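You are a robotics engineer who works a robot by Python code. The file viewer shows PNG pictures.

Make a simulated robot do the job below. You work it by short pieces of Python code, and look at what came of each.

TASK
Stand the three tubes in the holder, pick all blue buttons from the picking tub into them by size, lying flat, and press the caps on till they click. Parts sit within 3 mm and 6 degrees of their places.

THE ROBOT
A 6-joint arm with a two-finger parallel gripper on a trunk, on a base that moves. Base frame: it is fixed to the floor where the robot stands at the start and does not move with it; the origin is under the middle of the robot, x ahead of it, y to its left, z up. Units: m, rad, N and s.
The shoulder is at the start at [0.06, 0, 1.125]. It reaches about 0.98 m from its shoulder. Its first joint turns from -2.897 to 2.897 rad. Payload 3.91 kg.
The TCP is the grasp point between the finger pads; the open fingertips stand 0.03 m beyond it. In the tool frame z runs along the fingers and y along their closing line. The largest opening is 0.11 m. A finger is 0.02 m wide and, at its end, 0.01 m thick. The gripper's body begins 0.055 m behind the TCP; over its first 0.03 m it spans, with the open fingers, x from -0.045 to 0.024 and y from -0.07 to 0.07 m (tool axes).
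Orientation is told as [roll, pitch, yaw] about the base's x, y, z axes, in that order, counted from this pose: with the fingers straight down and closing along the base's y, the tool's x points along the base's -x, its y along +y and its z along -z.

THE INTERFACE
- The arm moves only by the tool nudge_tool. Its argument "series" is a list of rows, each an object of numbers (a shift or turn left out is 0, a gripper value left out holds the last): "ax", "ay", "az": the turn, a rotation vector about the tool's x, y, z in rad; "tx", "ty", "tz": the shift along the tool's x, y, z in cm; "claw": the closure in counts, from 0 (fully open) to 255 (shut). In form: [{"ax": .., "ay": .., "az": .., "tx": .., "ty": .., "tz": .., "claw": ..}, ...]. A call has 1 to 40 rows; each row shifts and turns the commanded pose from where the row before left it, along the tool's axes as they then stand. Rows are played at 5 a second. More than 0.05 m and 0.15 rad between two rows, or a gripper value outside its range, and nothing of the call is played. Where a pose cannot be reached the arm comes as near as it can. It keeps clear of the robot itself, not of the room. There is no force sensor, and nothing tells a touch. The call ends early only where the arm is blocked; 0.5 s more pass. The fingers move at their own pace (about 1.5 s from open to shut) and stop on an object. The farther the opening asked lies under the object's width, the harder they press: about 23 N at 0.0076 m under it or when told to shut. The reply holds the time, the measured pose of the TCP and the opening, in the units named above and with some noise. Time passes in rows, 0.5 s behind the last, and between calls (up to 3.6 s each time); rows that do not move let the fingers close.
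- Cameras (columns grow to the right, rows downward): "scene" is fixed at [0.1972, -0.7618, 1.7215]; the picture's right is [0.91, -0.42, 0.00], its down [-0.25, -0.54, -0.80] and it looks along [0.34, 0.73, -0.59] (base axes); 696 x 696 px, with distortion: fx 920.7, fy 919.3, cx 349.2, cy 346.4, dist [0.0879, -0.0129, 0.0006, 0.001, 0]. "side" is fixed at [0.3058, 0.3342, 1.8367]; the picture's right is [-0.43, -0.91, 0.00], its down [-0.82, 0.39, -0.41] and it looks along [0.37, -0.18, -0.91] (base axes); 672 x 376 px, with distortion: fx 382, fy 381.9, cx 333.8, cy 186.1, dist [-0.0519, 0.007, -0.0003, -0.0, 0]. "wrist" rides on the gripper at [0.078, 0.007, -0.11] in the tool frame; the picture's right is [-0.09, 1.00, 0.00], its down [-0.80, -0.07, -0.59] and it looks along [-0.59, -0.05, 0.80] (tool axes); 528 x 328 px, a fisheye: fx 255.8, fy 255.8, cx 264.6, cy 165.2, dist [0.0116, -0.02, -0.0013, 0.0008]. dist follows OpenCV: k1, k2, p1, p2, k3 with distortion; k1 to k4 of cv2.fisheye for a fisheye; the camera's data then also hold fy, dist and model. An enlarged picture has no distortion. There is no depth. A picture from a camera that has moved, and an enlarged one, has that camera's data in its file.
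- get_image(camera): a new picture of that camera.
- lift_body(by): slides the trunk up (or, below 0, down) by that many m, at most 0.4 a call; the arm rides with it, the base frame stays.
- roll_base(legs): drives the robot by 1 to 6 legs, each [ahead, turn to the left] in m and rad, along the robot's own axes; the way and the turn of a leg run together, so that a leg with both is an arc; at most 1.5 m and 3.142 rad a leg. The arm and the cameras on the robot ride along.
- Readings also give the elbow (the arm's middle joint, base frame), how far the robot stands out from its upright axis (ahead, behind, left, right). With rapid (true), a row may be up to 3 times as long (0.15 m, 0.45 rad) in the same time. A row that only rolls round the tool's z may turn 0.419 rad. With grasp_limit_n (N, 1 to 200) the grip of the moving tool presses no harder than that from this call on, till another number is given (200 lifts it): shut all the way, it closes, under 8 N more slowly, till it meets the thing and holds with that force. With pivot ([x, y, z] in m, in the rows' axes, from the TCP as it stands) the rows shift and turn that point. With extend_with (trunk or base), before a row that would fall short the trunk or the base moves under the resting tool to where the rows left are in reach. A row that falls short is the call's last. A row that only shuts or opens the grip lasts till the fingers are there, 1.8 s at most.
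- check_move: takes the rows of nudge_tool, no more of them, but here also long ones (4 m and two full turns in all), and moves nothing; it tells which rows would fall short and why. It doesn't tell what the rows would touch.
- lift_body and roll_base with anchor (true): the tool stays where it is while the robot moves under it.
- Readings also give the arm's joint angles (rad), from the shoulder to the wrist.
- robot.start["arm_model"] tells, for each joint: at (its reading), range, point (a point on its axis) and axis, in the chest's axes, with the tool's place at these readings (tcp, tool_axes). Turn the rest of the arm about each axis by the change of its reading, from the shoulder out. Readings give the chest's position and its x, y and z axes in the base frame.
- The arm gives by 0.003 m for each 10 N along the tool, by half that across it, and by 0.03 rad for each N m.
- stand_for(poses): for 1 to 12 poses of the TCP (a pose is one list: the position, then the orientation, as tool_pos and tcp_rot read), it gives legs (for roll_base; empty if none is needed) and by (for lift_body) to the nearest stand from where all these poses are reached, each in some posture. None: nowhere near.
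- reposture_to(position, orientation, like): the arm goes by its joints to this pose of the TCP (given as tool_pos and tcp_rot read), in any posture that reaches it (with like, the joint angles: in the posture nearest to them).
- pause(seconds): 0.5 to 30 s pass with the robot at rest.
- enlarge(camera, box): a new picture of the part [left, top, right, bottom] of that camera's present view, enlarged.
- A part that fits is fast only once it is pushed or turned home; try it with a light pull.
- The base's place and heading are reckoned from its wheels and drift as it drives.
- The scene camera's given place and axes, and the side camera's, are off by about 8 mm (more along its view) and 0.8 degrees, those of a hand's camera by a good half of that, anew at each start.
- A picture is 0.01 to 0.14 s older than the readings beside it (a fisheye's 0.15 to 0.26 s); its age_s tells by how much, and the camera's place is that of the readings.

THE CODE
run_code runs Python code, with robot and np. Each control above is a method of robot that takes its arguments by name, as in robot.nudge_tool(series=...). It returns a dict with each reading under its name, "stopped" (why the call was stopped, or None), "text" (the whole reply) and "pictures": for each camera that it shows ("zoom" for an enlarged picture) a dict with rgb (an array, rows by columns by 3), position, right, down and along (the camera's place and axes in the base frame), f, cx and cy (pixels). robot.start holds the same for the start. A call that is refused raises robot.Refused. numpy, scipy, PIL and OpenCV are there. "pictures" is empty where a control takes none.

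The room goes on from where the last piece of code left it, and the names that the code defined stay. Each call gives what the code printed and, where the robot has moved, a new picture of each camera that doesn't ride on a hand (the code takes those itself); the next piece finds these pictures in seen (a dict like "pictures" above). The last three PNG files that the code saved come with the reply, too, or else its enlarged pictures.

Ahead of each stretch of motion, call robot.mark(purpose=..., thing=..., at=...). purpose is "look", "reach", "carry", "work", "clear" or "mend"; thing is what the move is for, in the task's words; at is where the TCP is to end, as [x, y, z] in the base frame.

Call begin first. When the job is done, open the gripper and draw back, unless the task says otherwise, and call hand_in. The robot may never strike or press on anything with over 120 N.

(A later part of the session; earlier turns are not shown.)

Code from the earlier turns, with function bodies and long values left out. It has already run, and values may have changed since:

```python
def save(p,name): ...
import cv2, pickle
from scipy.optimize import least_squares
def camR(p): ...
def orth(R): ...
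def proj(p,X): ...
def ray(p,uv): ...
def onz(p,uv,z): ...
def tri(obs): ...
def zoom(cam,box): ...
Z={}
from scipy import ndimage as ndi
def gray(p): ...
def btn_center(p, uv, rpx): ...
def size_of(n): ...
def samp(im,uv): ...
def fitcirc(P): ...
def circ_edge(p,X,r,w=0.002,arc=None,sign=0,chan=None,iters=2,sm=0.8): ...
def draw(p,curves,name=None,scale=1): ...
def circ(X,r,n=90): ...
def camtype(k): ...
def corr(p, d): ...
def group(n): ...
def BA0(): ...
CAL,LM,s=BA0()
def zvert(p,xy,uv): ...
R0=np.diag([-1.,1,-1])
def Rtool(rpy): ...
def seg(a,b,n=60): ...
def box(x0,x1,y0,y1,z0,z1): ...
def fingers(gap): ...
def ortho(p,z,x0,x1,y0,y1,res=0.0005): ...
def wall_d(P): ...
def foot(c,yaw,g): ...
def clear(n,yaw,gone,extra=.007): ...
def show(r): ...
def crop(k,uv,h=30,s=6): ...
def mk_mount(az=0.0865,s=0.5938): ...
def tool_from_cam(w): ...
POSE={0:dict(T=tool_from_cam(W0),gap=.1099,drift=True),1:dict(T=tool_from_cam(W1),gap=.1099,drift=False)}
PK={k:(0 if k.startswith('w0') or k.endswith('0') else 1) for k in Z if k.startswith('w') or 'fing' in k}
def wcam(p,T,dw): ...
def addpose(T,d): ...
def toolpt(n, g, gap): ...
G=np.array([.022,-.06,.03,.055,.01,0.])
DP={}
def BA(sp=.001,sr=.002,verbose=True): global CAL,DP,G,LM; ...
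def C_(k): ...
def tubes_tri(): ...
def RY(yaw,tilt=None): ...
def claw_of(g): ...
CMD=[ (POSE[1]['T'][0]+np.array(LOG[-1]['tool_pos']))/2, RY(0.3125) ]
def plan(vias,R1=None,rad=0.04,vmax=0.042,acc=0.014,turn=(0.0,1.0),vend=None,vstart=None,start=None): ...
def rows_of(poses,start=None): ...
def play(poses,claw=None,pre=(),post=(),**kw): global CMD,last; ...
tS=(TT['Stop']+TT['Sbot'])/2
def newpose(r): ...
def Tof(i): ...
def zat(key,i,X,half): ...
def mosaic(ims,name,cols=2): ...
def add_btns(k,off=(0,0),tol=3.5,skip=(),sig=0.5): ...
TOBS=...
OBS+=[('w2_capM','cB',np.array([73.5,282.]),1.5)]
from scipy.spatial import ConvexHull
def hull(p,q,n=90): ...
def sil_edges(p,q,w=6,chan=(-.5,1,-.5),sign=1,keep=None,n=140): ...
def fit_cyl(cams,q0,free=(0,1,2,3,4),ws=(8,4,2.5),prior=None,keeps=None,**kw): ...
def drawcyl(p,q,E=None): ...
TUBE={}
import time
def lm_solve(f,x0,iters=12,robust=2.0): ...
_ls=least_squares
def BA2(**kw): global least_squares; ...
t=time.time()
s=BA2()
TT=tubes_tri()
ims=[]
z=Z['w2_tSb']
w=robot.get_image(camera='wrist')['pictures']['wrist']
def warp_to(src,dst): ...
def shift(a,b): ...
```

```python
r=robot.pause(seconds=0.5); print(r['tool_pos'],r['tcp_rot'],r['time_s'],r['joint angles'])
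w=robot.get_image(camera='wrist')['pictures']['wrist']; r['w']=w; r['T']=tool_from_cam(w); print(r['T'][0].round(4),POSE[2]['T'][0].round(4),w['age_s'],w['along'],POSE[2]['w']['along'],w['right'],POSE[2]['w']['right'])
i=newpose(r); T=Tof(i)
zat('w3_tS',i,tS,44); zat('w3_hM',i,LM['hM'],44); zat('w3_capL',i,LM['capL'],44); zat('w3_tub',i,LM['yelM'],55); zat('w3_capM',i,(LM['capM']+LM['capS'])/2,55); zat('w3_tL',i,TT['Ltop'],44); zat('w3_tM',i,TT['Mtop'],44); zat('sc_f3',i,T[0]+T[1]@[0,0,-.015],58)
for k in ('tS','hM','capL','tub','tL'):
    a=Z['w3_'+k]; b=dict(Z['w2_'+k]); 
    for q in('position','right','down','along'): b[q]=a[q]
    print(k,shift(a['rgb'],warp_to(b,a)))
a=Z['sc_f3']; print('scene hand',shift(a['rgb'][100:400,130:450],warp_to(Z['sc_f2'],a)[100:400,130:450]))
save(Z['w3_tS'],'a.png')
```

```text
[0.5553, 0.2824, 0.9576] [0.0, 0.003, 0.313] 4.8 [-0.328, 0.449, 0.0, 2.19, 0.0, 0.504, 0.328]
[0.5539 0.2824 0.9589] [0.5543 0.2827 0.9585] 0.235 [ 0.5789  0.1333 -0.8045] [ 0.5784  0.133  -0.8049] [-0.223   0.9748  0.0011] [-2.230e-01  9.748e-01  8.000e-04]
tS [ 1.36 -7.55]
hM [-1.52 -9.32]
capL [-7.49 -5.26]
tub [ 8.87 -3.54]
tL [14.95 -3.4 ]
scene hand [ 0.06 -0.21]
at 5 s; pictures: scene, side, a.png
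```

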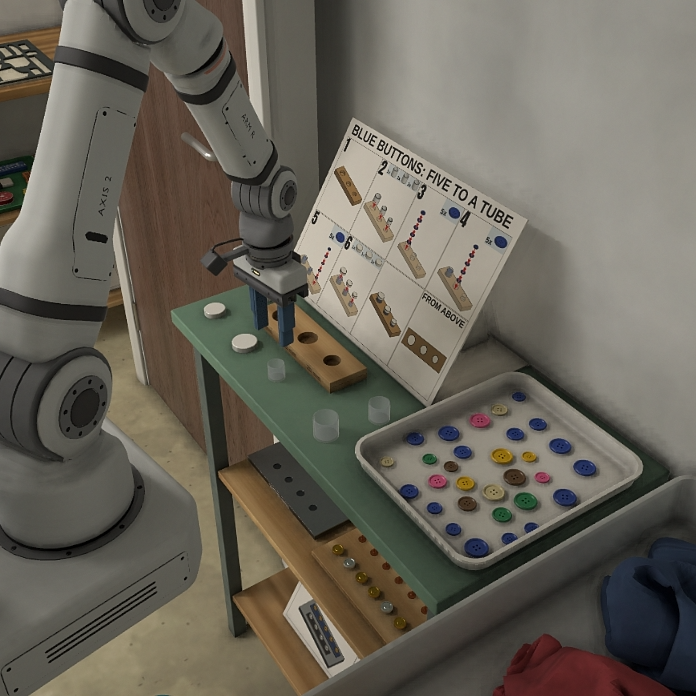

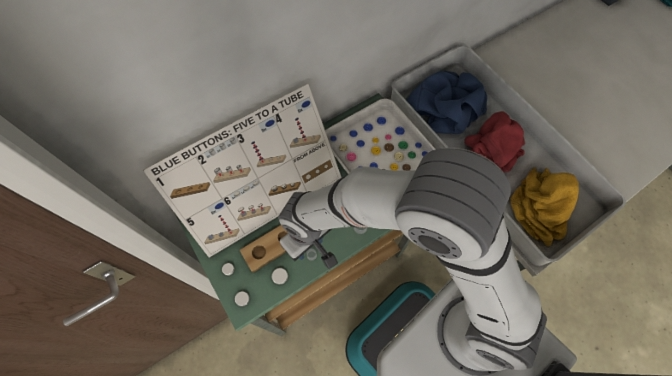

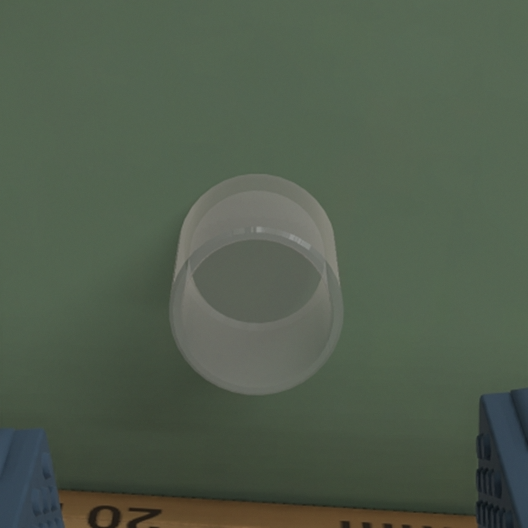

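```python
for z in list(Z.values()):
    if not z.get('half'): z['cx']-=.5; z['cy']-=.5; z['half']=True
def zoom(cam,box):
    z=robot.enlarge(camera=cam,box=[int(round(b)) for b in box])['pictures']['zoom']; z['cx']-=.5; z['cy']-=.5; z['half']=True; return z
OBS=[o for o in OBS if not o[0].startswith('w2')]
PK['sc_f2']=3; PK['w2_f']=3; del POSE[2]; DP.pop(2,None)
POSE[-1]=dict(POSE[1]); POSE[-1]['drift']=True
for k in PK:
    if k.startswith('w1'): PK[k]=-1
s=BA2(verbose=False)
print(add_btns('w3_tub',tol=4.5,skip=('M4','beigeM','S1'),sig=0.8))
def add_circ(k,n,r0,sg,sig,w=.002,arc=None):
    p=C_(k); X,r_,e,E=circ_edge(p,LM[n],r0,w=w,sign=sg,iters=3,arc=arc); print(k,n,((X-LM[n])*1000).round(2),'D',round(r_*2000,2),round(e,3)); OBS.append((k,n,proj(p,X)[0],sig))
add_circ('w3_hM','hM',.0162,1,.6); add_circ('w3_capL','capL',.0198,-1,2.); add_circ('w3_capM','capM',.0173,-1,2.)
s=BA2(); print((s.sd[:30]*1000).round(2))
TT=tubes_tri(); ims=[]
for n,ks,r0 in (('S',['w3_tS','sc_hold','sd_hold','w1_hold'],.0126),('M',['w3_tM','sc_tubes','sd_tubes','w1_tubes'],.015),('L',['w3_tL','sc_tubes','sd_tubes','w1_tubes'],.0175)):
    c=(TT[n+'top']+TT[n+'bot'])/2; cams=[C_(k) for k in ks]
    q,e,Es=fit_cyl(cams,[c[0],c[1],TT[n+'bot'][2],TT[n+'top'][2],r0]); TUBE[n]=q; print(n,q.round(4),'D',round(q[4]*2000,2),'H',round((q[3]-q[2])*1000,2),round(e,2))
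    ims.append(drawcyl(cams[0],q,Es[0]))
    if n=='S': ims.append(drawcyl(cams[1],q,Es[1])[168:,:528])
mosaic(ims,'a.png')
for n in('hL','hM','hS'): print(n,LM[n].round(4))
```

```text
22
w3_hM hM [0.16 0.02 0.  ] D 32.21 0.06
w3_capL capL [0.11 0.03 0.  ] D 39.99 0.039
w3_capM capM [0.14 0.41 0.  ] D 35.02 0.105
rms 0.355 []
scene [-0.2  1.5 11.2] [-0.02 -0.45 -0.09]
side [ 5.9  0.4 -1.4] [ 0.16 -0.43 -0.61]
wrist [-0.9  2.4 -2.4] [-0.27  0.06 -0.13]
G [ 23.06 -63.85  25.09  45.77   9.69   0.67]
z {'btnL': np.float64(0.8587), 'btnM': np.float64(0.8583), 'btnS': np.float64(0.8579), 'cap': np.float64(0.8607), 'hold': np.float64(0.8711)}
pose -1 [ 1.5 -0.3 -0.5  1.   0.3 -0.1]
pose 0 [ 1.4  3.   0.5 -0.7 -1.1  2.6]
pose 1 [-0.2 -0.3 -0.2  1.1 -0.3 -0.2]
pose 3 [ 0.2  0.3  0.2 -1.6  0.7 -0.5]
[2.1  1.08 3.68 0.6  1.5  1.07 1.88 1.6  2.31 1.33 1.68 1.59 0.09 0.21
 0.48 1.2  0.73 0.65 0.18 0.3  0.09 0.16 0.06 0.15 0.96 0.95 0.95 1.
 0.92 1.31]
S [0.5539 0.2811 0.8521 0.8775 0.0128] D 25.65 H 25.49 0.25
M [0.6517 0.1312 0.8522 0.8804 0.0154] D 30.72 H 28.19 0.24
L [0.5699 0.1317 0.8522 0.8833 0.0179] D 35.72 H 31.12 0.25
hL [0.6137 0.4034 0.8711]
hM [0.6254 0.3296 0.8711]
hS [0.6363 0.2607 0.8711]
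at 5 s; pictures: a.png
```

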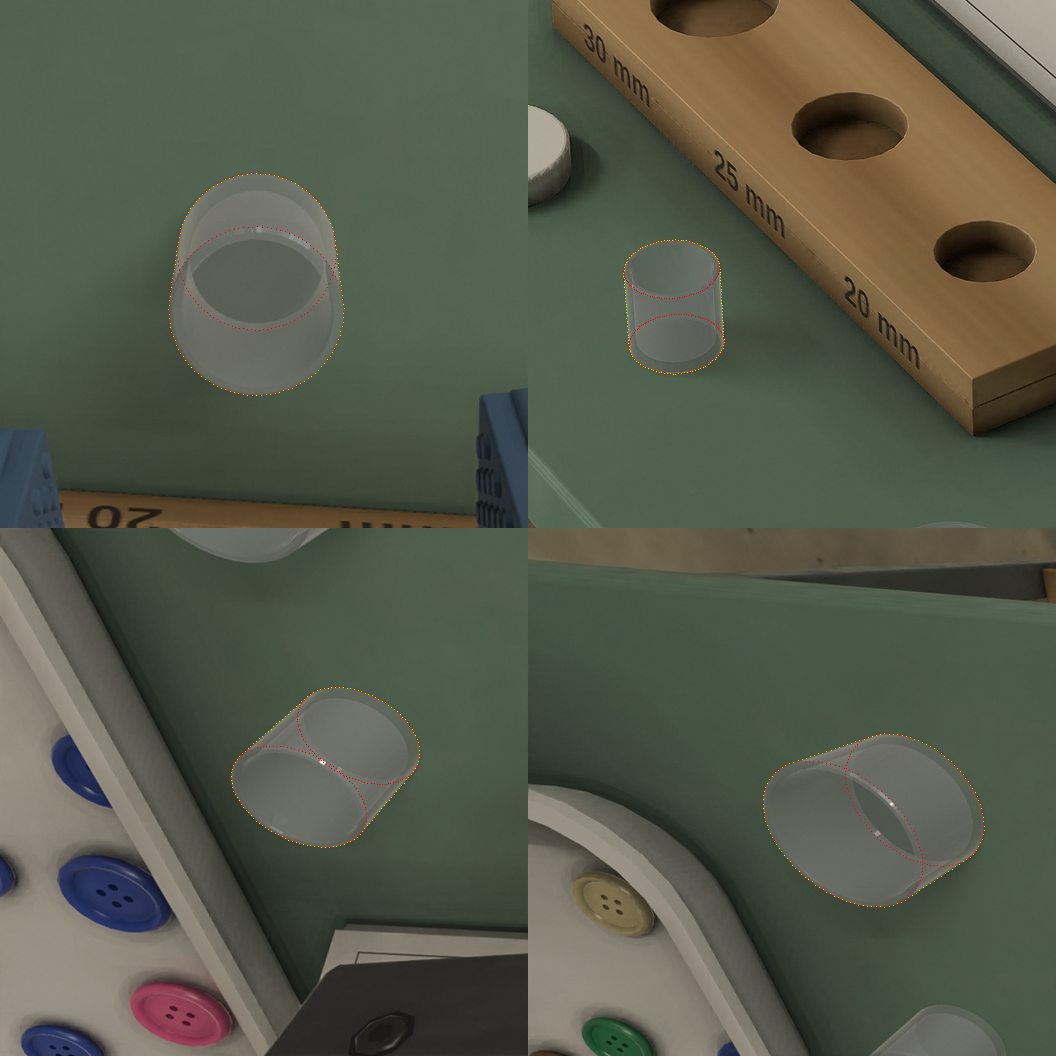

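```python
ZT=0.852
for zz in (.008,.009,.010,.011,.012):
    p=C_('w3_hM'); X,r_,e,E=circ_edge(p,LM['hM']-[0,0,zz],.0161,w=.001,arc=(-1.0,1.3),iters=1); print(zz,((X-LM['hM'])*1000).round(2),round(r_*2000,2),round(e,3))
def off(i): return Tof(i)[0]-POSE[i]['cmd'][0]
OFF=off(3); print('OFF',OFF*1000)
REST=[{}]*0+[dict(tx=0.),dict(tx=0.)]
g=np.array([TUBE['S'][0],TUBE['S'][1],ZT+.0135+.03])
robot.mark(purpose='reach',thing='small tube',at=[float(a) for a in g])
r=play(plan([g-OFF],acc=.012),post=[dict(tx=0.),dict(claw=255.),dict(tx=0.)],grasp_limit_n=10)
i=newpose(r); T=Tof(i); k='w%d_t'%i; zat(k,i,[*TUBE['S'][:2],ZT+.012],60); zat('sc_g%d'%i,i,T[0]+[0,0,-.01],58)
q,e,Es=fit_cyl([C_(k)],TUBE['S'],free=(0,1),keeps=[lambda P,N:np.abs(N[:,1])>.55]); print(((q-TUBE['S'])*1000).round(2),e,'in tool',(T[1].T@(np.r_[q[:2],ZT]-T[0])*1000).round(2))
mosaic([drawcyl(C_(k),q,Es[0]),'sc_g%d'%i],'a.png')
```

```text
0.008 [-1.08 -0.34 -8.  ] 32.54 0.069
0.009 [-0.22 -0.11 -9.  ] 32.36 0.074
0.01 [  1.64  -0.21 -10.  ] 30.19 0.132
0.011 [  0.5   -0.11 -11.  ] 32.78 0.072
0.012 [  0.73  -0.71 -12.  ] 31.75 0.192
OFF [0.26819064 1.02630395 1.51527577]
8 rows t 8.8 cmd [0.5536 0.2801 0.894 ] | read-cmd [ 0.7 -0.5 -0.9] [-1.9  2.5  1.5] | cam-cmd [-0.7  0.9 -0.9] [-1.5  0.6 -3.3] gap 0.0 
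[-0.05  0.21  0.    0.    0.  ] 0.48267542623844406 in tool [-1.04  0.12 41.13]
at 9 s; pictures: scene, side, a.png
```

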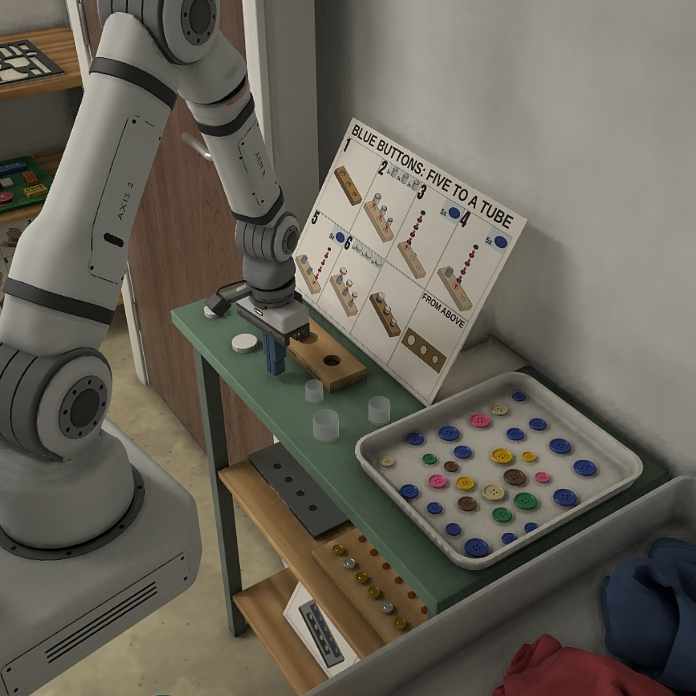

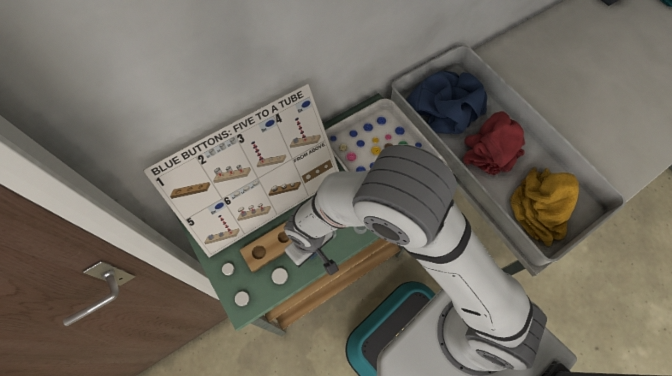

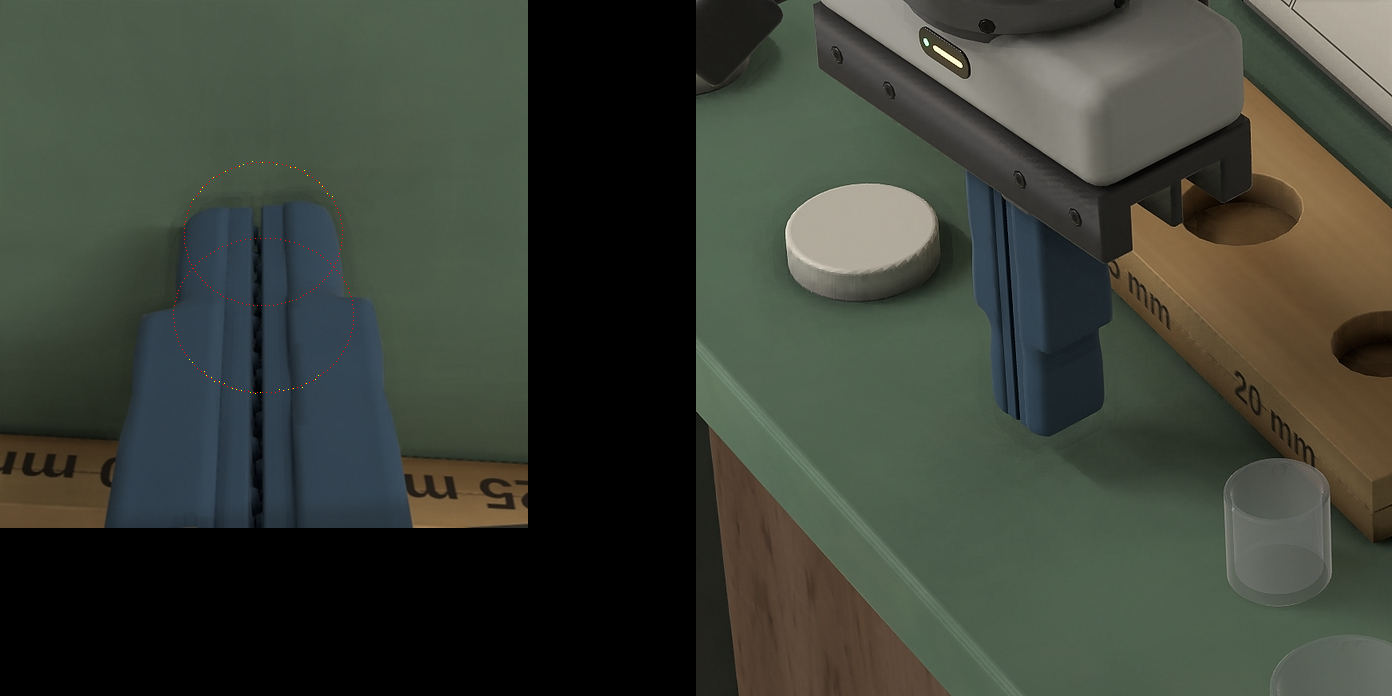

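```python
print(last['text'])
p=C_('sc_g4'); b=onz(p,(1280-696,572),ZT)[0]; print(b)
zat('sc_m4',4,b+[0,0,.012],58); zat('w4_m',4,b+[0,0,.012],50); zat('sd_m4',4,b,56)
q0=TUBE['S'].copy(); q0[:2]=b[:2]
q,e,Es=fit_cyl([C_('sc_m4')],q0,free=(0,1),ws=(10,5,3)); print(q,e,((q-TUBE['S'])*1000).round(1))
q2,e,Es2=fit_cyl([C_('w4_m')],q,free=(0,1),ws=(10,5,3)); print(q2,e)
a=Z['sc_m4']; X,r_,e,E=circ_edge(C_('sc_m4'),LM['hS'],.0137,w=.002,sign=1); print('hS moved',((X-LM['hS'])*1000).round(2),e)
mosaic(['sc_m4','w4_m'],'a.png')
```

```text
time_s: 8.8
tool_pos: [0.5543, 0.2796, 0.8931]
tcp_rot: [-0.001, 0.003, 0.314]
finger_gap: 0.0
joint angles: [-0.325, 0.599, 0.0, 2.199, -0.002, 0.347, 0.325]
elbow: [0.4251, 0.1842, 1.4331]
joints allow a turn about the tool's z of: [2.618, -3.316]
trunk travel left (down, up): [-0.55, 0.06]
robot x, y, heading: [0.16, 0.0157, 0.314]
stands out: [0.51, 0.26, 0.263, 0.263]
chest position: [0.1637, 0.0134, 1.1237]
chest axes: [[0.9517, 0.3069, -0.0001], [-0.3069, 0.9517, 0.0], [0.0001, 0.0001, 1.0]]
[0.58578089 0.21039978 0.852     ]
[0.58552671 0.21053152 0.85205494 0.87754176 0.01282363] 0.2594594969278603 [ 31.6 -70.6   0.    0.    0. ]
[0.58417788 0.21158177 0.85205494 0.87754176 0.01282363] 0.3463975487882749
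hS moved [-0.02 -0.01  0.  ] 0.06470316089313405
at 9 s; pictures: a.png
```

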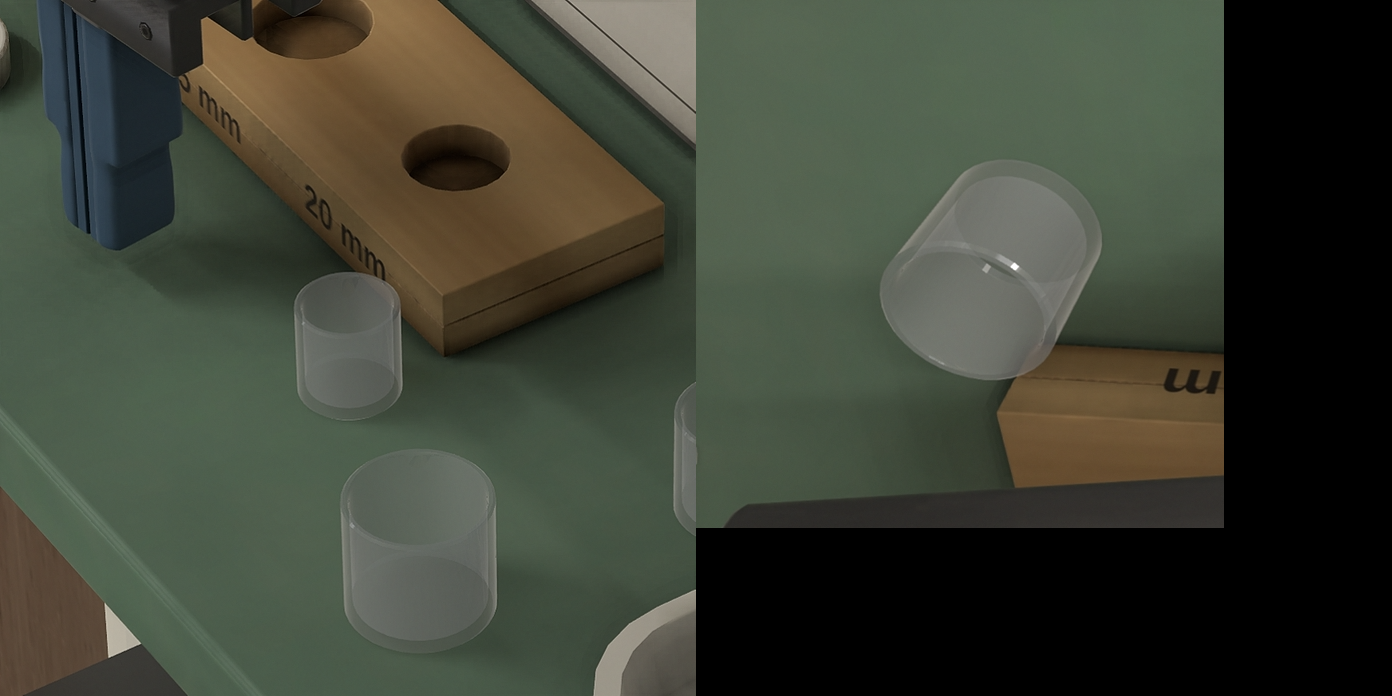

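```python
TUBE['S'][:2]=q[:2]
OFF=np.array([0.0,0.0008,0.0])
g=np.array([TUBE['S'][0],TUBE['S'][1],ZT+.0135+.03])
robot.mark(purpose='mend',thing='small tube',at=[float(a) for a in g])
c=CMD[0]
ps=plan([c+[0,0,.04],g-OFF+[0,0,.04],g-OFF],R1=RY(0.15),rad=.018,acc=.010,turn=(.15,.75))
r=play(ps,claw=claw_of(.044),post=REST,grasp_limit_n=200)
i=newpose(r); T=Tof(i); k='w%d_t'%i; zat(k,i,[*TUBE['S'][:2],ZT+.012],70); zat('sc_g%d'%i,i,T[0]+[0,0,-.01],58)
q,e,Es=fit_cyl([C_(k)],TUBE['S'],free=(0,1),ws=(14,6,3)); print(((q-TUBE['S'])*1000).round(2),e,'in tool',(T[1].T@(np.r_[q[:2],ZT]-T[0])*1000).round(2))
tp=np.array([T[0]+T[1]@toolpt(n,G,r['finger_gap']) for n in ('pad-+','pad--','pad++','pad+-','s0','s1','s2','s3')])
mosaic([drawcyl(C_(k),q,Es[0]),draw(C_('sc_g%d'%i),[circ(a,.0006,12) for a in tp])],'a.png')
```

```text
10 rows t 10.9 cmd [0.5855 0.2097 0.8955] | read-cmd [1.6 0.3 0.1] [ 3.5  3.6 -0. ] | cam-cmd [-1.5  0.  -0.2] [ 3.8  3.5 -1. ] gap 0.0441 
[-1.48 -0.47  0.    0.    0.  ] 0.4519547622373352 in tool [-0.16  0.1  43.35]
at 11 s; pictures: scene, side, a.png
```

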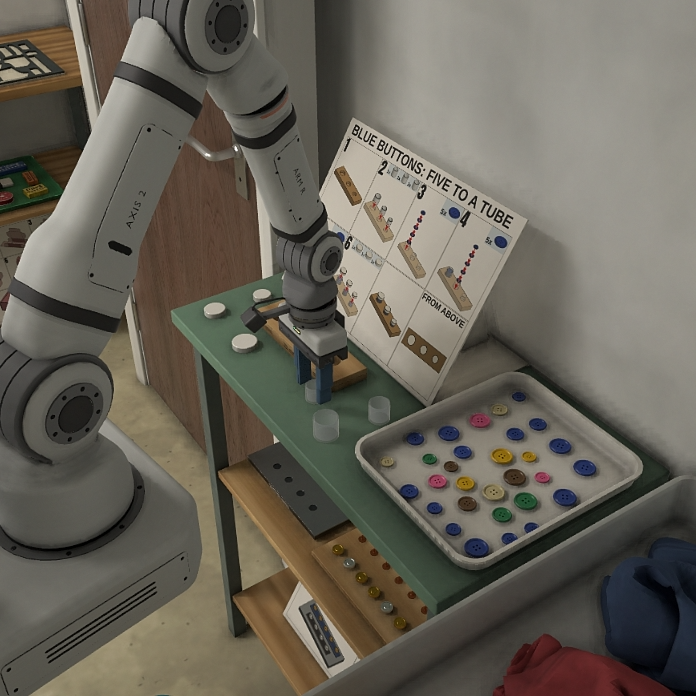

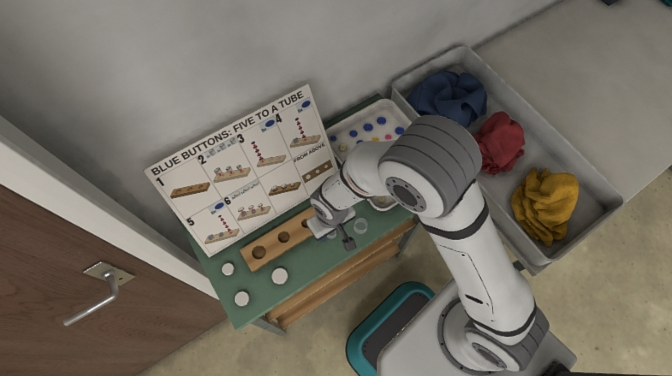

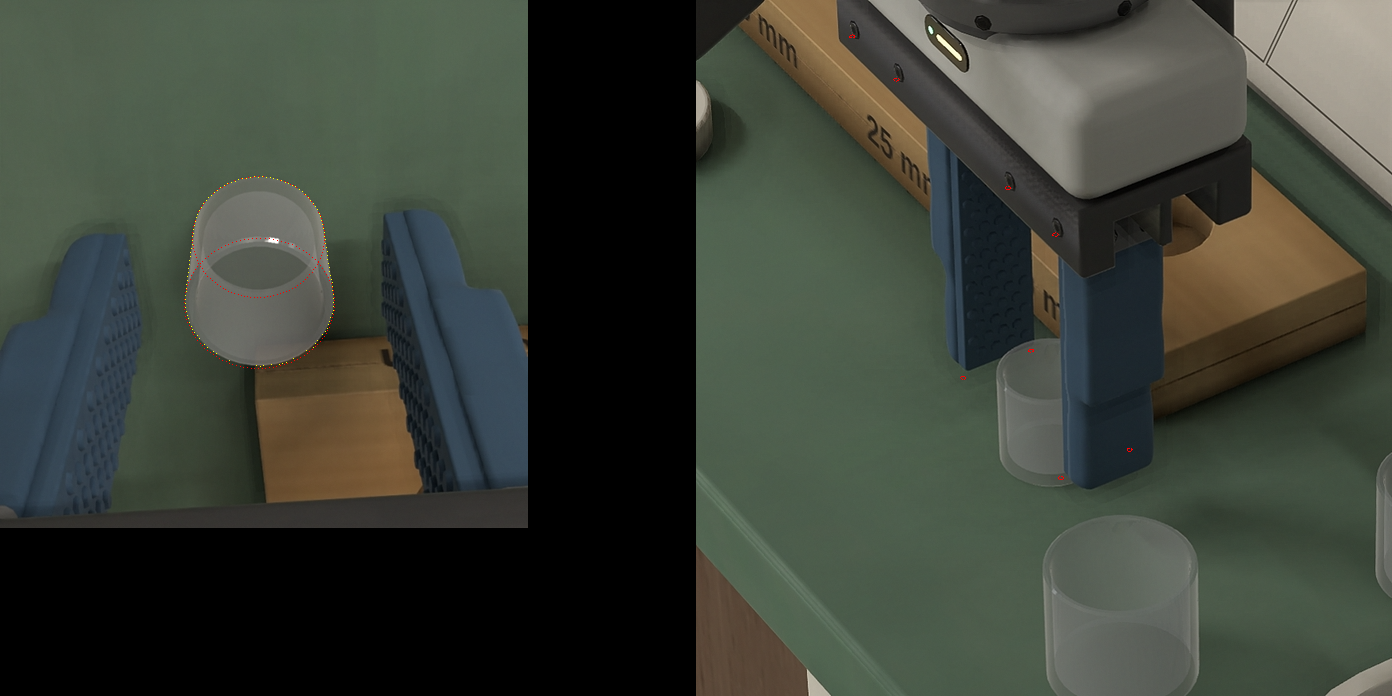

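```python
r=play([],post=[dict(claw=191.),dict(claw=199.),dict(tx=0.)])
i=newpose(r); T=Tof(i); k='w%d_t'%i; zat(k,i,[*TUBE['S'][:2],ZT+.012],50); zat('sc_g%d'%i,i,T[0]+[0,0,-.01],58)
mosaic([k,'sc_g%d'%i],'a.png')
```

```text
3 rows t 12.1 cmd [0.5855 0.2097 0.8955] | read-cmd [ 1.8  0.5 -0.2] [ 3.4  4.6 -0. ] | cam-cmd [-1.3  0.2 -0.5] [ 3.6  3.8 -0.9] gap 0.0256
at 12 s; pictures: scene, side, a.png
```

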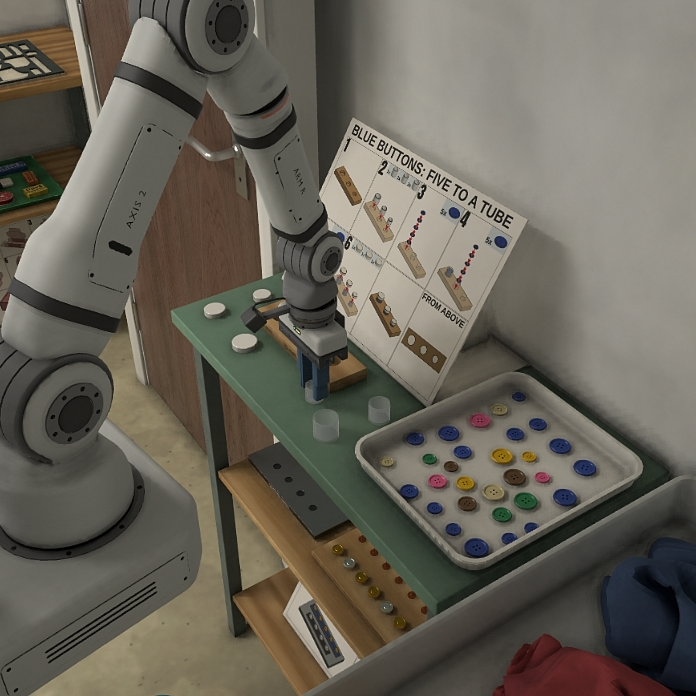

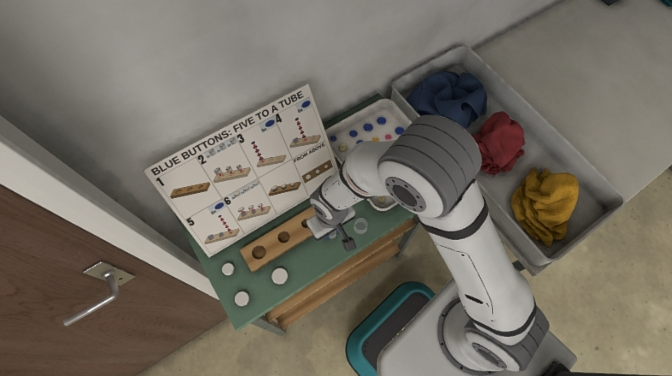

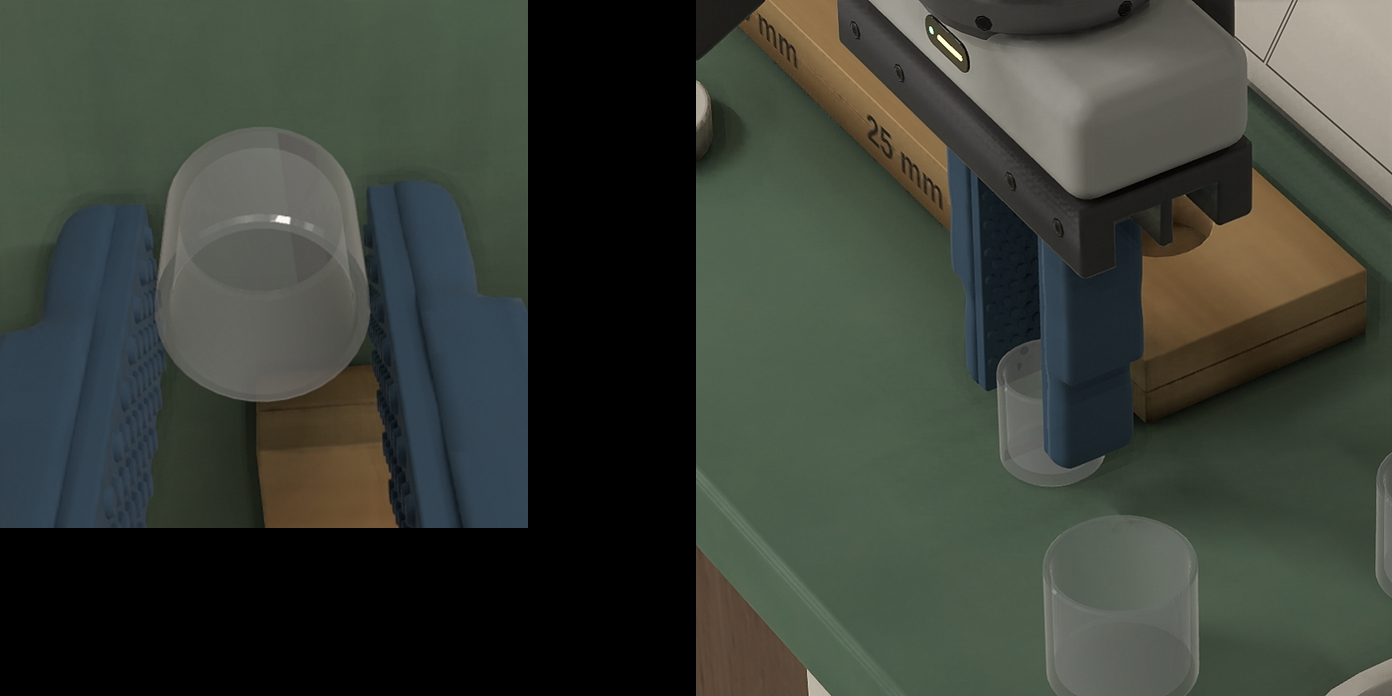

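```python
def find_screws(k,i,w=14):
    p=C_(k); T=Tof(i); im=ndi.gaussian_filter(gray(p),0.8); t=np.linspace(0,2*np.pi,32,endpoint=False); out=[]
    if (T[1][:,0]@(p['position']-T[0]))/np.linalg.norm(p['position']-T[0])<0.1: return []
    rings=[]
    for n in ('s0','s1','s2','s3'):
        c=toolpt(n,G,0); f=lambda r: proj(p,(c+np.c_[0*t,r*np.cos(t),r*np.sin(t)])@T[1].T+T[0])
        uv=proj(p,T[0]+T[1]@c)[0]
        if 25<uv[0]<670 and 25<uv[1]<670: rings.append((n,uv,f(.0025),f(.0036)))
    def sc(R,d): return sum((np.log(samp(im,b[None]+d[:,None])+5)-np.log(samp(im,a[None]+d[:,None])+5)).mean(1) for _,_,a,b in R)
    g_=np.arange(-w,w+.1,1.); d=np.stack(np.meshgrid(g_,g_),-1).reshape(-1,2); d0=d[sc(rings,d).argmax()]
    g_=np.arange(-2,2.01,.2); d=np.stack(np.meshgrid(g_,g_),-1).reshape(-1,2)+d0
    for R in rings:
        s_=sc([R],d); j=s_.argmax()
        if s_[j]>0.12: out.append((k,R[0],R[1]+d[j],.7))
    return out
for k,i in(('sc_f2',3),('sc_fing1',1)): print([(o[1],o[2].round(1)) for o in find_screws(k,i)],[(o[1],o[2]) for o in TOBS if o[0]==k and o[1][0]=='s'])
def locate(i,sp=.0012,sr=.002,verbose=True):
    oo=[o for o in OBS if PK.get(o[0])==i and camtype(o[0])=='wrist']; tt=[o for o in TOBS if PK.get(o[0])==i and camtype(o[0])!='wrist']
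    def f(d):
        T=addpose(POSE[i]['T'],d); R=[d/np.array([sp]*3+[sr]*3)]
        for k,n,uv,s_ in oo: R.append((proj(wcam(Z[k],T,CAL['wrist']),LM[n])[0]-uv)/s_)
        for k,n,uv,s_ in tt: R.append((proj(corr(Z[k],CAL[camtype(k)]),T[0]+T[1]@toolpt(n,G,POSE[i]['gap']))[0]-uv)/s_)
        return np.concatenate(R)
    s=lm_solve(f,np.zeros(6)); DP[i]=s.x
    if verbose: print('locate',i,len(oo),len(tt),'d',(s.x*1000).round(1),'sd',(s.sd*1000).round(2),'max res',np.abs(s.fun[6:]).max().round(1) if len(s.fun)>6 else None,'true-cmd',(off(i)*1000).round(2))
i=max(POSE); TOBS+=find_screws('sc_g%d'%i,i); locate(i)
# tube in the tool frame, from its outline
def held_cyl(k,i,q0,free=(0,1,2,3),**kw):
    # fit in a frame fixed to the tool (x,y,z = -x,y,-z of the tool)
    T=Tof(i); p=dict(C_(k)); M=R0@T[1].T
    p['position']=M@(p['position']-T[0])
    for a in('right','down','along'): p[a]=M@p[a]
    q,e,Es=fit_cyl([p],q0,free=free,**kw); return q,e,drawcyl(p,q,Es[0])
HS=TUBE['S'][3]-TUBE['S'][2]
zb=ZT-Tof(i)[0][2]
qh,e,im=held_cyl('w%d_t'%i,i,[0,0,zb,zb+HS,TUBE['S'][4]],free=(0,1),keeps=[lambda P,N:np.abs(N[:,1])>.4],ws=(12,5,3)); print(qh.round(5),e)
d=np.r_[LM['hS'][:2]-TUBE['S'][:2],LM['hS'][2]-ZT+.004]; c=CMD[0].copy()
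robot.mark(purpose='carry',thing='small tube',at=[float(a) for a in c+d-[0,0,.013]])
r=play(plan([c+[0,0,.036],c+[d[0],d[1],.036],c+d],rad=.012,acc=.010),post=REST)
i=newpose(r); T=Tof(i); zat('w%d_t'%i,i,LM['hS']+[0,0,.008],50); zat('sc_g%d'%i,i,T[0]+[0,0,0],58); zat('w%d_hM'%i,i,LM['hM'],50)
mosaic([im,'w%d_t'%i,'w%d_hM'%i],'b.png',3); save(Z['sc_g%d'%i],'a.png')
```

```text
[('s0', array([381.6, 285.3])), ('s1', array([324.7, 248.7])), ('s2', array([190.9, 162.5])), ('s3', array([137.5, 127.8]))] [('s0', (383.6, 286.2)), ('s1', (326.6, 249.5)), ('s2', (193, 163.3)), ('s3', (139.5, 129))]
[('s0', array([371.9, 219.7])), ('s1', array([307.1, 186.7])), ('s2', array([156.6, 110.1])), ('s3', array([96.7, 79.8]))] [('s3', (98.6, 81.2)), ('s2', (158.4, 111.3)), ('s1', (309.4, 187.8)), ('s0', (374, 220.2))]
locate 6 0 4 d [ 0.5  0.5  1.6  1.1  0.4 -0.1] sd [0.37 0.92 0.71 1.67 1.99 1.55] max res 1.3 true-cmd [-0.77  0.72  1.11]
[ 5.400e-04 -8.000e-05 -4.461e-02 -1.912e-02  1.282e-02] 0.4693620567046395
9 rows t 14.0 cmd [0.6363 0.2599 0.9186] | read-cmd [ 1.2  0.5 -0.7] [ 1.4  4.3 -0. ] | cam-cmd [ 1.5  1.  -1.7] [ 3.2  1.6 -1.5] gap 0.0256
at 14 s; pictures: scene, side, b.png, a.png
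```

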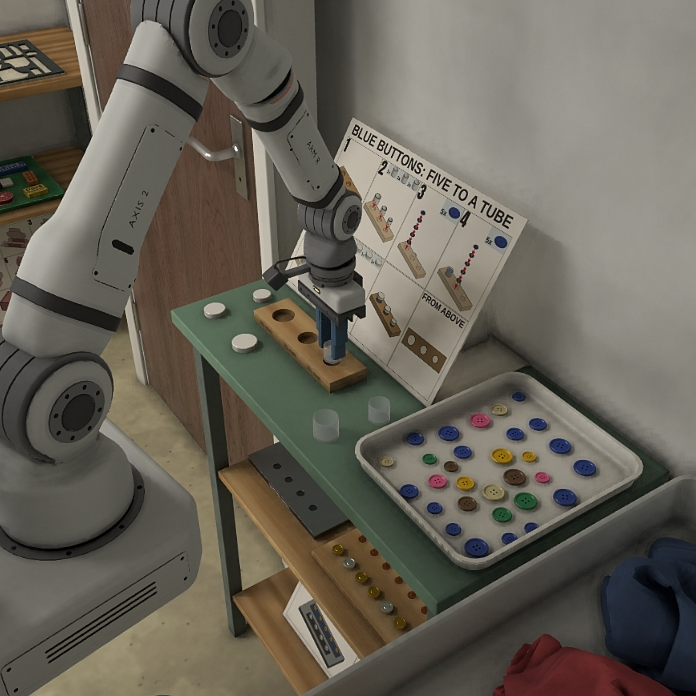

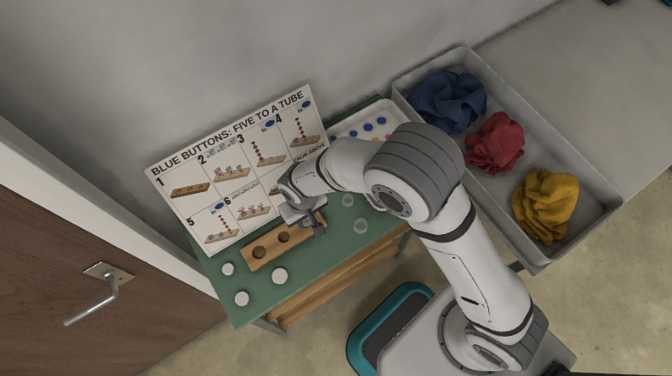

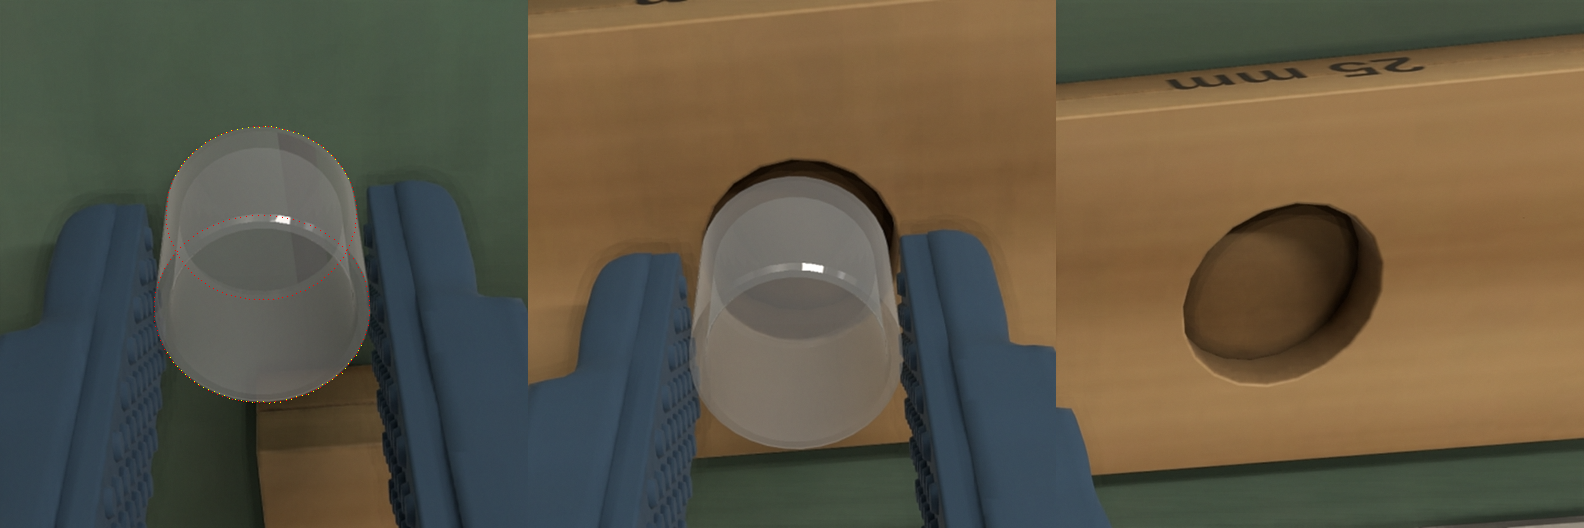

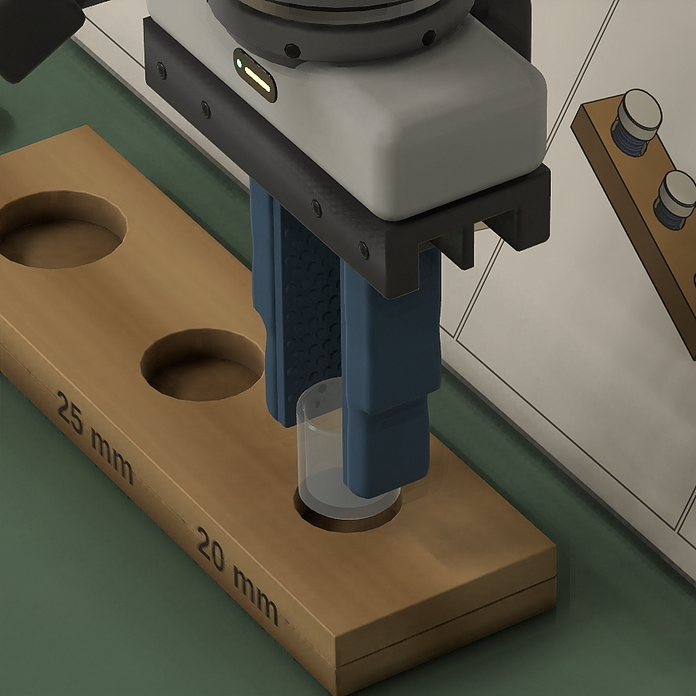

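```python
import inspect
SR=[.0021,.0029]
def find_screws(k,i,w=14):
    p=C_(k); T=Tof(i); im=ndi.gaussian_filter(gray(p),0.8); t=np.linspace(0,2*np.pi,32,endpoint=False); out=[]
    if (T[1][:,0]@(p['position']-T[0]))/np.linalg.norm(p['position']-T[0])<0.1: return []
    rings=[]
    for n in ('s0','s1','s2','s3'):
        c=toolpt(n,G,0); f=lambda r: proj(p,(c+np.c_[0*t,r*np.cos(t),r*np.sin(t)])@T[1].T+T[0])
        uv=proj(p,T[0]+T[1]@c)[0]
        if 25<uv[0]<670 and 25<uv[1]<670: rings.append((n,uv,f(SR[0]),f(SR[1])))
    def sc(R,d): return sum((np.log(samp(im,b[None]+d[:,None])+5)-np.log(samp(im,a[None]+d[:,None])+5)).mean(1) for _,_,a,b in R)
    if not rings: return []
    g_=np.arange(-w,w+.1,1.); d=np.stack(np.meshgrid(g_,g_),-1).reshape(-1,2); d0=d[sc(rings,d).argmax()]
    g_=np.arange(-2,2.01,.2); d=np.stack(np.meshgrid(g_,g_),-1).reshape(-1,2)+d0
    for R in rings:
        s_=sc([R],d); j=s_.argmax()
        if s_[j]>0.12: out.append((k,R[0],R[1]+d[j],.7))
    return out
for SR in ([.0017,.0026],[.0019,.0028],[.0021,.0029]):
    print(SR,[np.mean([o[2]-np.array([a[2] for a in TOBS if a[0]==k and a[1]==o[1]][0]) for o in find_screws(k,j)],0).round(2) for k,j in(('sc_f2',3),('sc_fing1',1))])
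SR=[.0019,.0028]
TOBS=[o for o in TOBS if o[0]!='sc_g6']+find_screws('sc_g6',6); locate(6)
TOBS+=find_screws('sc_g7',7); locate(7)
add_circ('w7_hM','hM',.0161,1,.6); locate(7)
X,r_,e,E=circ_edge(C_('w7_t'),LM['hS'],.0136,w=.0012,sign=1,arc=(np.pi+.15-1.1,np.pi+.15+1.1),iters=1); print('hS in wrist',((X-LM['hS'])*1000).round(2),r_*2000,e)
def held_world(i,qh): T=Tof(i); return T[0]+T[1]@R0@np.array([qh[0],qh[1],qh[2]])
zb=ZT-Tof(6)[0][2]
qh,e,im=held_cyl('w7_t',7,[0,0,zb,zb+HS,TUBE['S'][4]],free=(0,1),keeps=[lambda P,N:np.abs(N[:,1])>.4],ws=(12,5,3),chan=(-1,0,1),sign=-1); print(qh.round(5),e)
b=held_world(7,qh); print('tube bottom - hole',((b-LM['hS'])*1000).round(2))
q,e,Es=fit_cyl([C_('sc_g7')],[b[0],b[1],b[2],b[2]+HS,qh[4]],free=(0,2),keeps=[lambda P,N:(N[:,1]>.8)|((N[:,0]<-.5)&(P[:,1]>440))],ws=(5,3),chan=(-1,0,1),sign=-1,prior=lambda q:np.zeros(0)); print('scene',((q[:3]-LM['hS'])*1000).round(2),e)
mosaic([im,drawcyl(C_('sc_g7'),[b[0],b[1],b[2],b[2]+HS,qh[4]],Es[0])],'a.png')
```

```text
[0.0017, 0.0026] [array([ 0.19, -1.21]), array([ 0.54, -1.15])]
[0.0019, 0.0028] [array([-0.16, -0.66]), array([ 0.09, -0.95])]
[0.0021, 0.0029] [array([-0.36,  0.04]), array([-0.16, -0.15])]
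locate 6 0 4 d [ 1.   0.6  1.5  0.2  0.3 -0.1] sd [0.37 0.92 0.71 1.63 1.98 1.54] max res 0.4 true-cmd [-0.32  0.81  0.99]
locate 7 0 4 d [-0.8  1.1  1.4  0.3  0.   0.4] sd [0.41 0.95 0.68 1.63 1.98 1.58] max res 0.3 true-cmd [ 0.65  2.04 -0.3 ]
w7_hM hM [0.69 1.52 0.  ] D 31.96 0.066
locate 7 1 4 d [-1.8 -0.9  2.7 -1.1  2.6  0.9] sd [0.17 0.28 0.31 1.51 1.26 1.44] max res 0.6 true-cmd [-0.32  0.06  0.98]
hS in wrist [0.08 0.16 0.  ] 27.052154105730494 0.034400433345660106
[ 4.300e-04 -4.000e-05 -4.449e-02 -1.900e-02  1.282e-02] 0.28219586292866694
tube bottom - hole [-0.07 -0.63  3.99]
scene [ 0.04 -0.63  3.84] 0.22429016980265715
at 14 s; pictures: a.png
```

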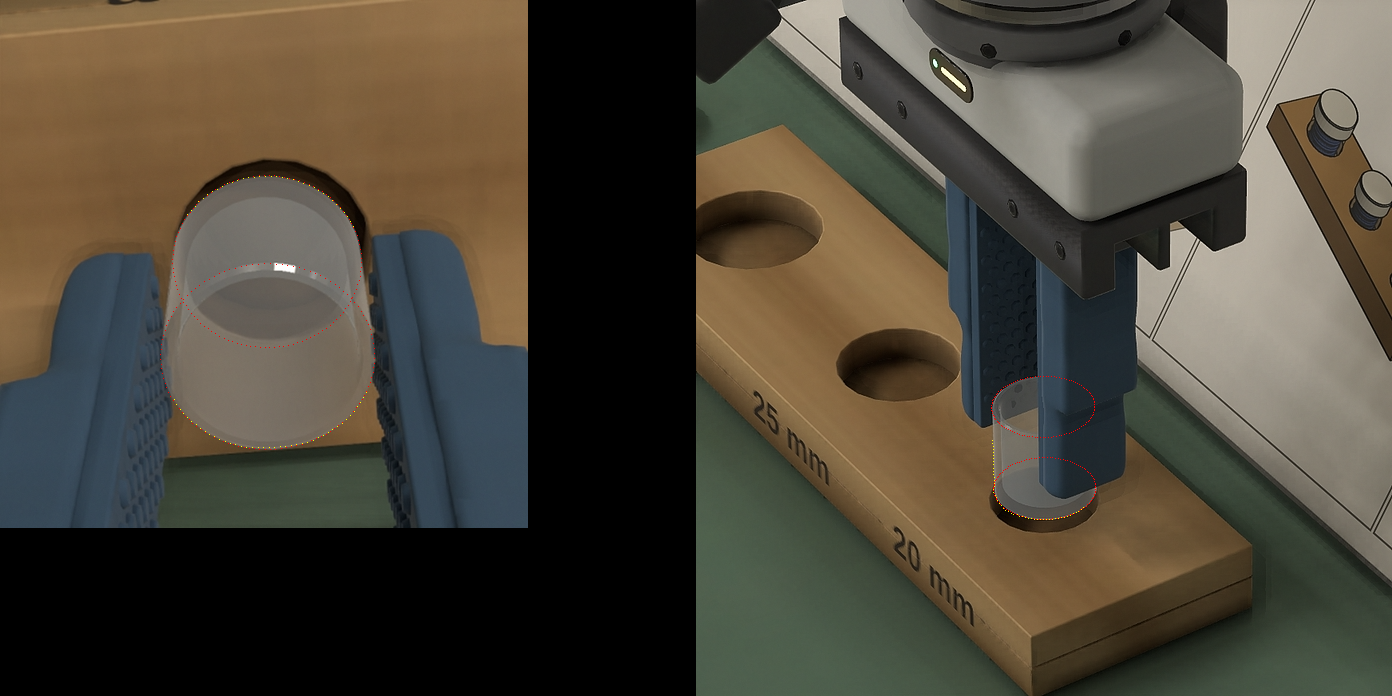

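```python
SR=[.0021,.0029]
TOBS=[o for o in TOBS if o[0] not in('sc_g6','sc_g7')]+find_screws('sc_g6',6)+find_screws('sc_g7',7)
c=CMD[0].copy(); d=np.array([.0001,.00075,0])
r=play(plan([c+d+[0,0,-.001],c+d+[0,0,-.0138]],rad=.001,acc=.004,vmax=.005),post=REST)
i=newpose(r); T=Tof(i); zat('w%d_t'%i,i,LM['hS']+[0,0,.008],50); zat('sc_g%d'%i,i,T[0]+[0,0,0],58); zat('w%d_hM'%i,i,LM['hM'],50)
TOBS+=find_screws('sc_g%d'%i,i); add_circ('w%d_hM'%i,'hM',.0161,1,.6,w=.003); locate(i)
qh,e,im=held_cyl('w%d_t'%i,i,qh,free=(0,1),keeps=[lambda P,N:np.abs(N[:,1])>.4],ws=(12,5,3),chan=(-1,0,1),sign=-1); print(qh.round(5),e)
b=held_world(i,qh); print('tube bottom - hole',((b-LM['hS'])*1000).round(2))
mosaic([im,drawcyl(C_('sc_g%d'%i),[b[0],b[1],b[2],b[2]+HS,qh[4]])],'a.png')
```

```text
6 rows t 15.3 cmd [0.6364 0.2606 0.9048] | read-cmd [ 0.9 -0.  -1. ] [ 3.5  3.6 -0. ] | cam-cmd [-0.8  0.3  0.6] [4.1 0.9 0.4] gap 0.0256 
w8_hM hM [-0.96 -0.39  0.  ] D 32.07 0.074
locate 8 1 4 d [ 0.4 -0.2  1.1 -0.4 -0.1 -1. ] sd [0.18 0.27 0.3  1.49 1.29 1.42] max res 0.4 true-cmd [-0.37  0.12  1.77]
[ 3.000e-04 -5.000e-05 -4.449e-02 -1.900e-02  1.282e-02] 0.24654970046145763
tube bottom - hole [-0.    0.22 -9.02]
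at 15 s; pictures: scene, side, a.png
```

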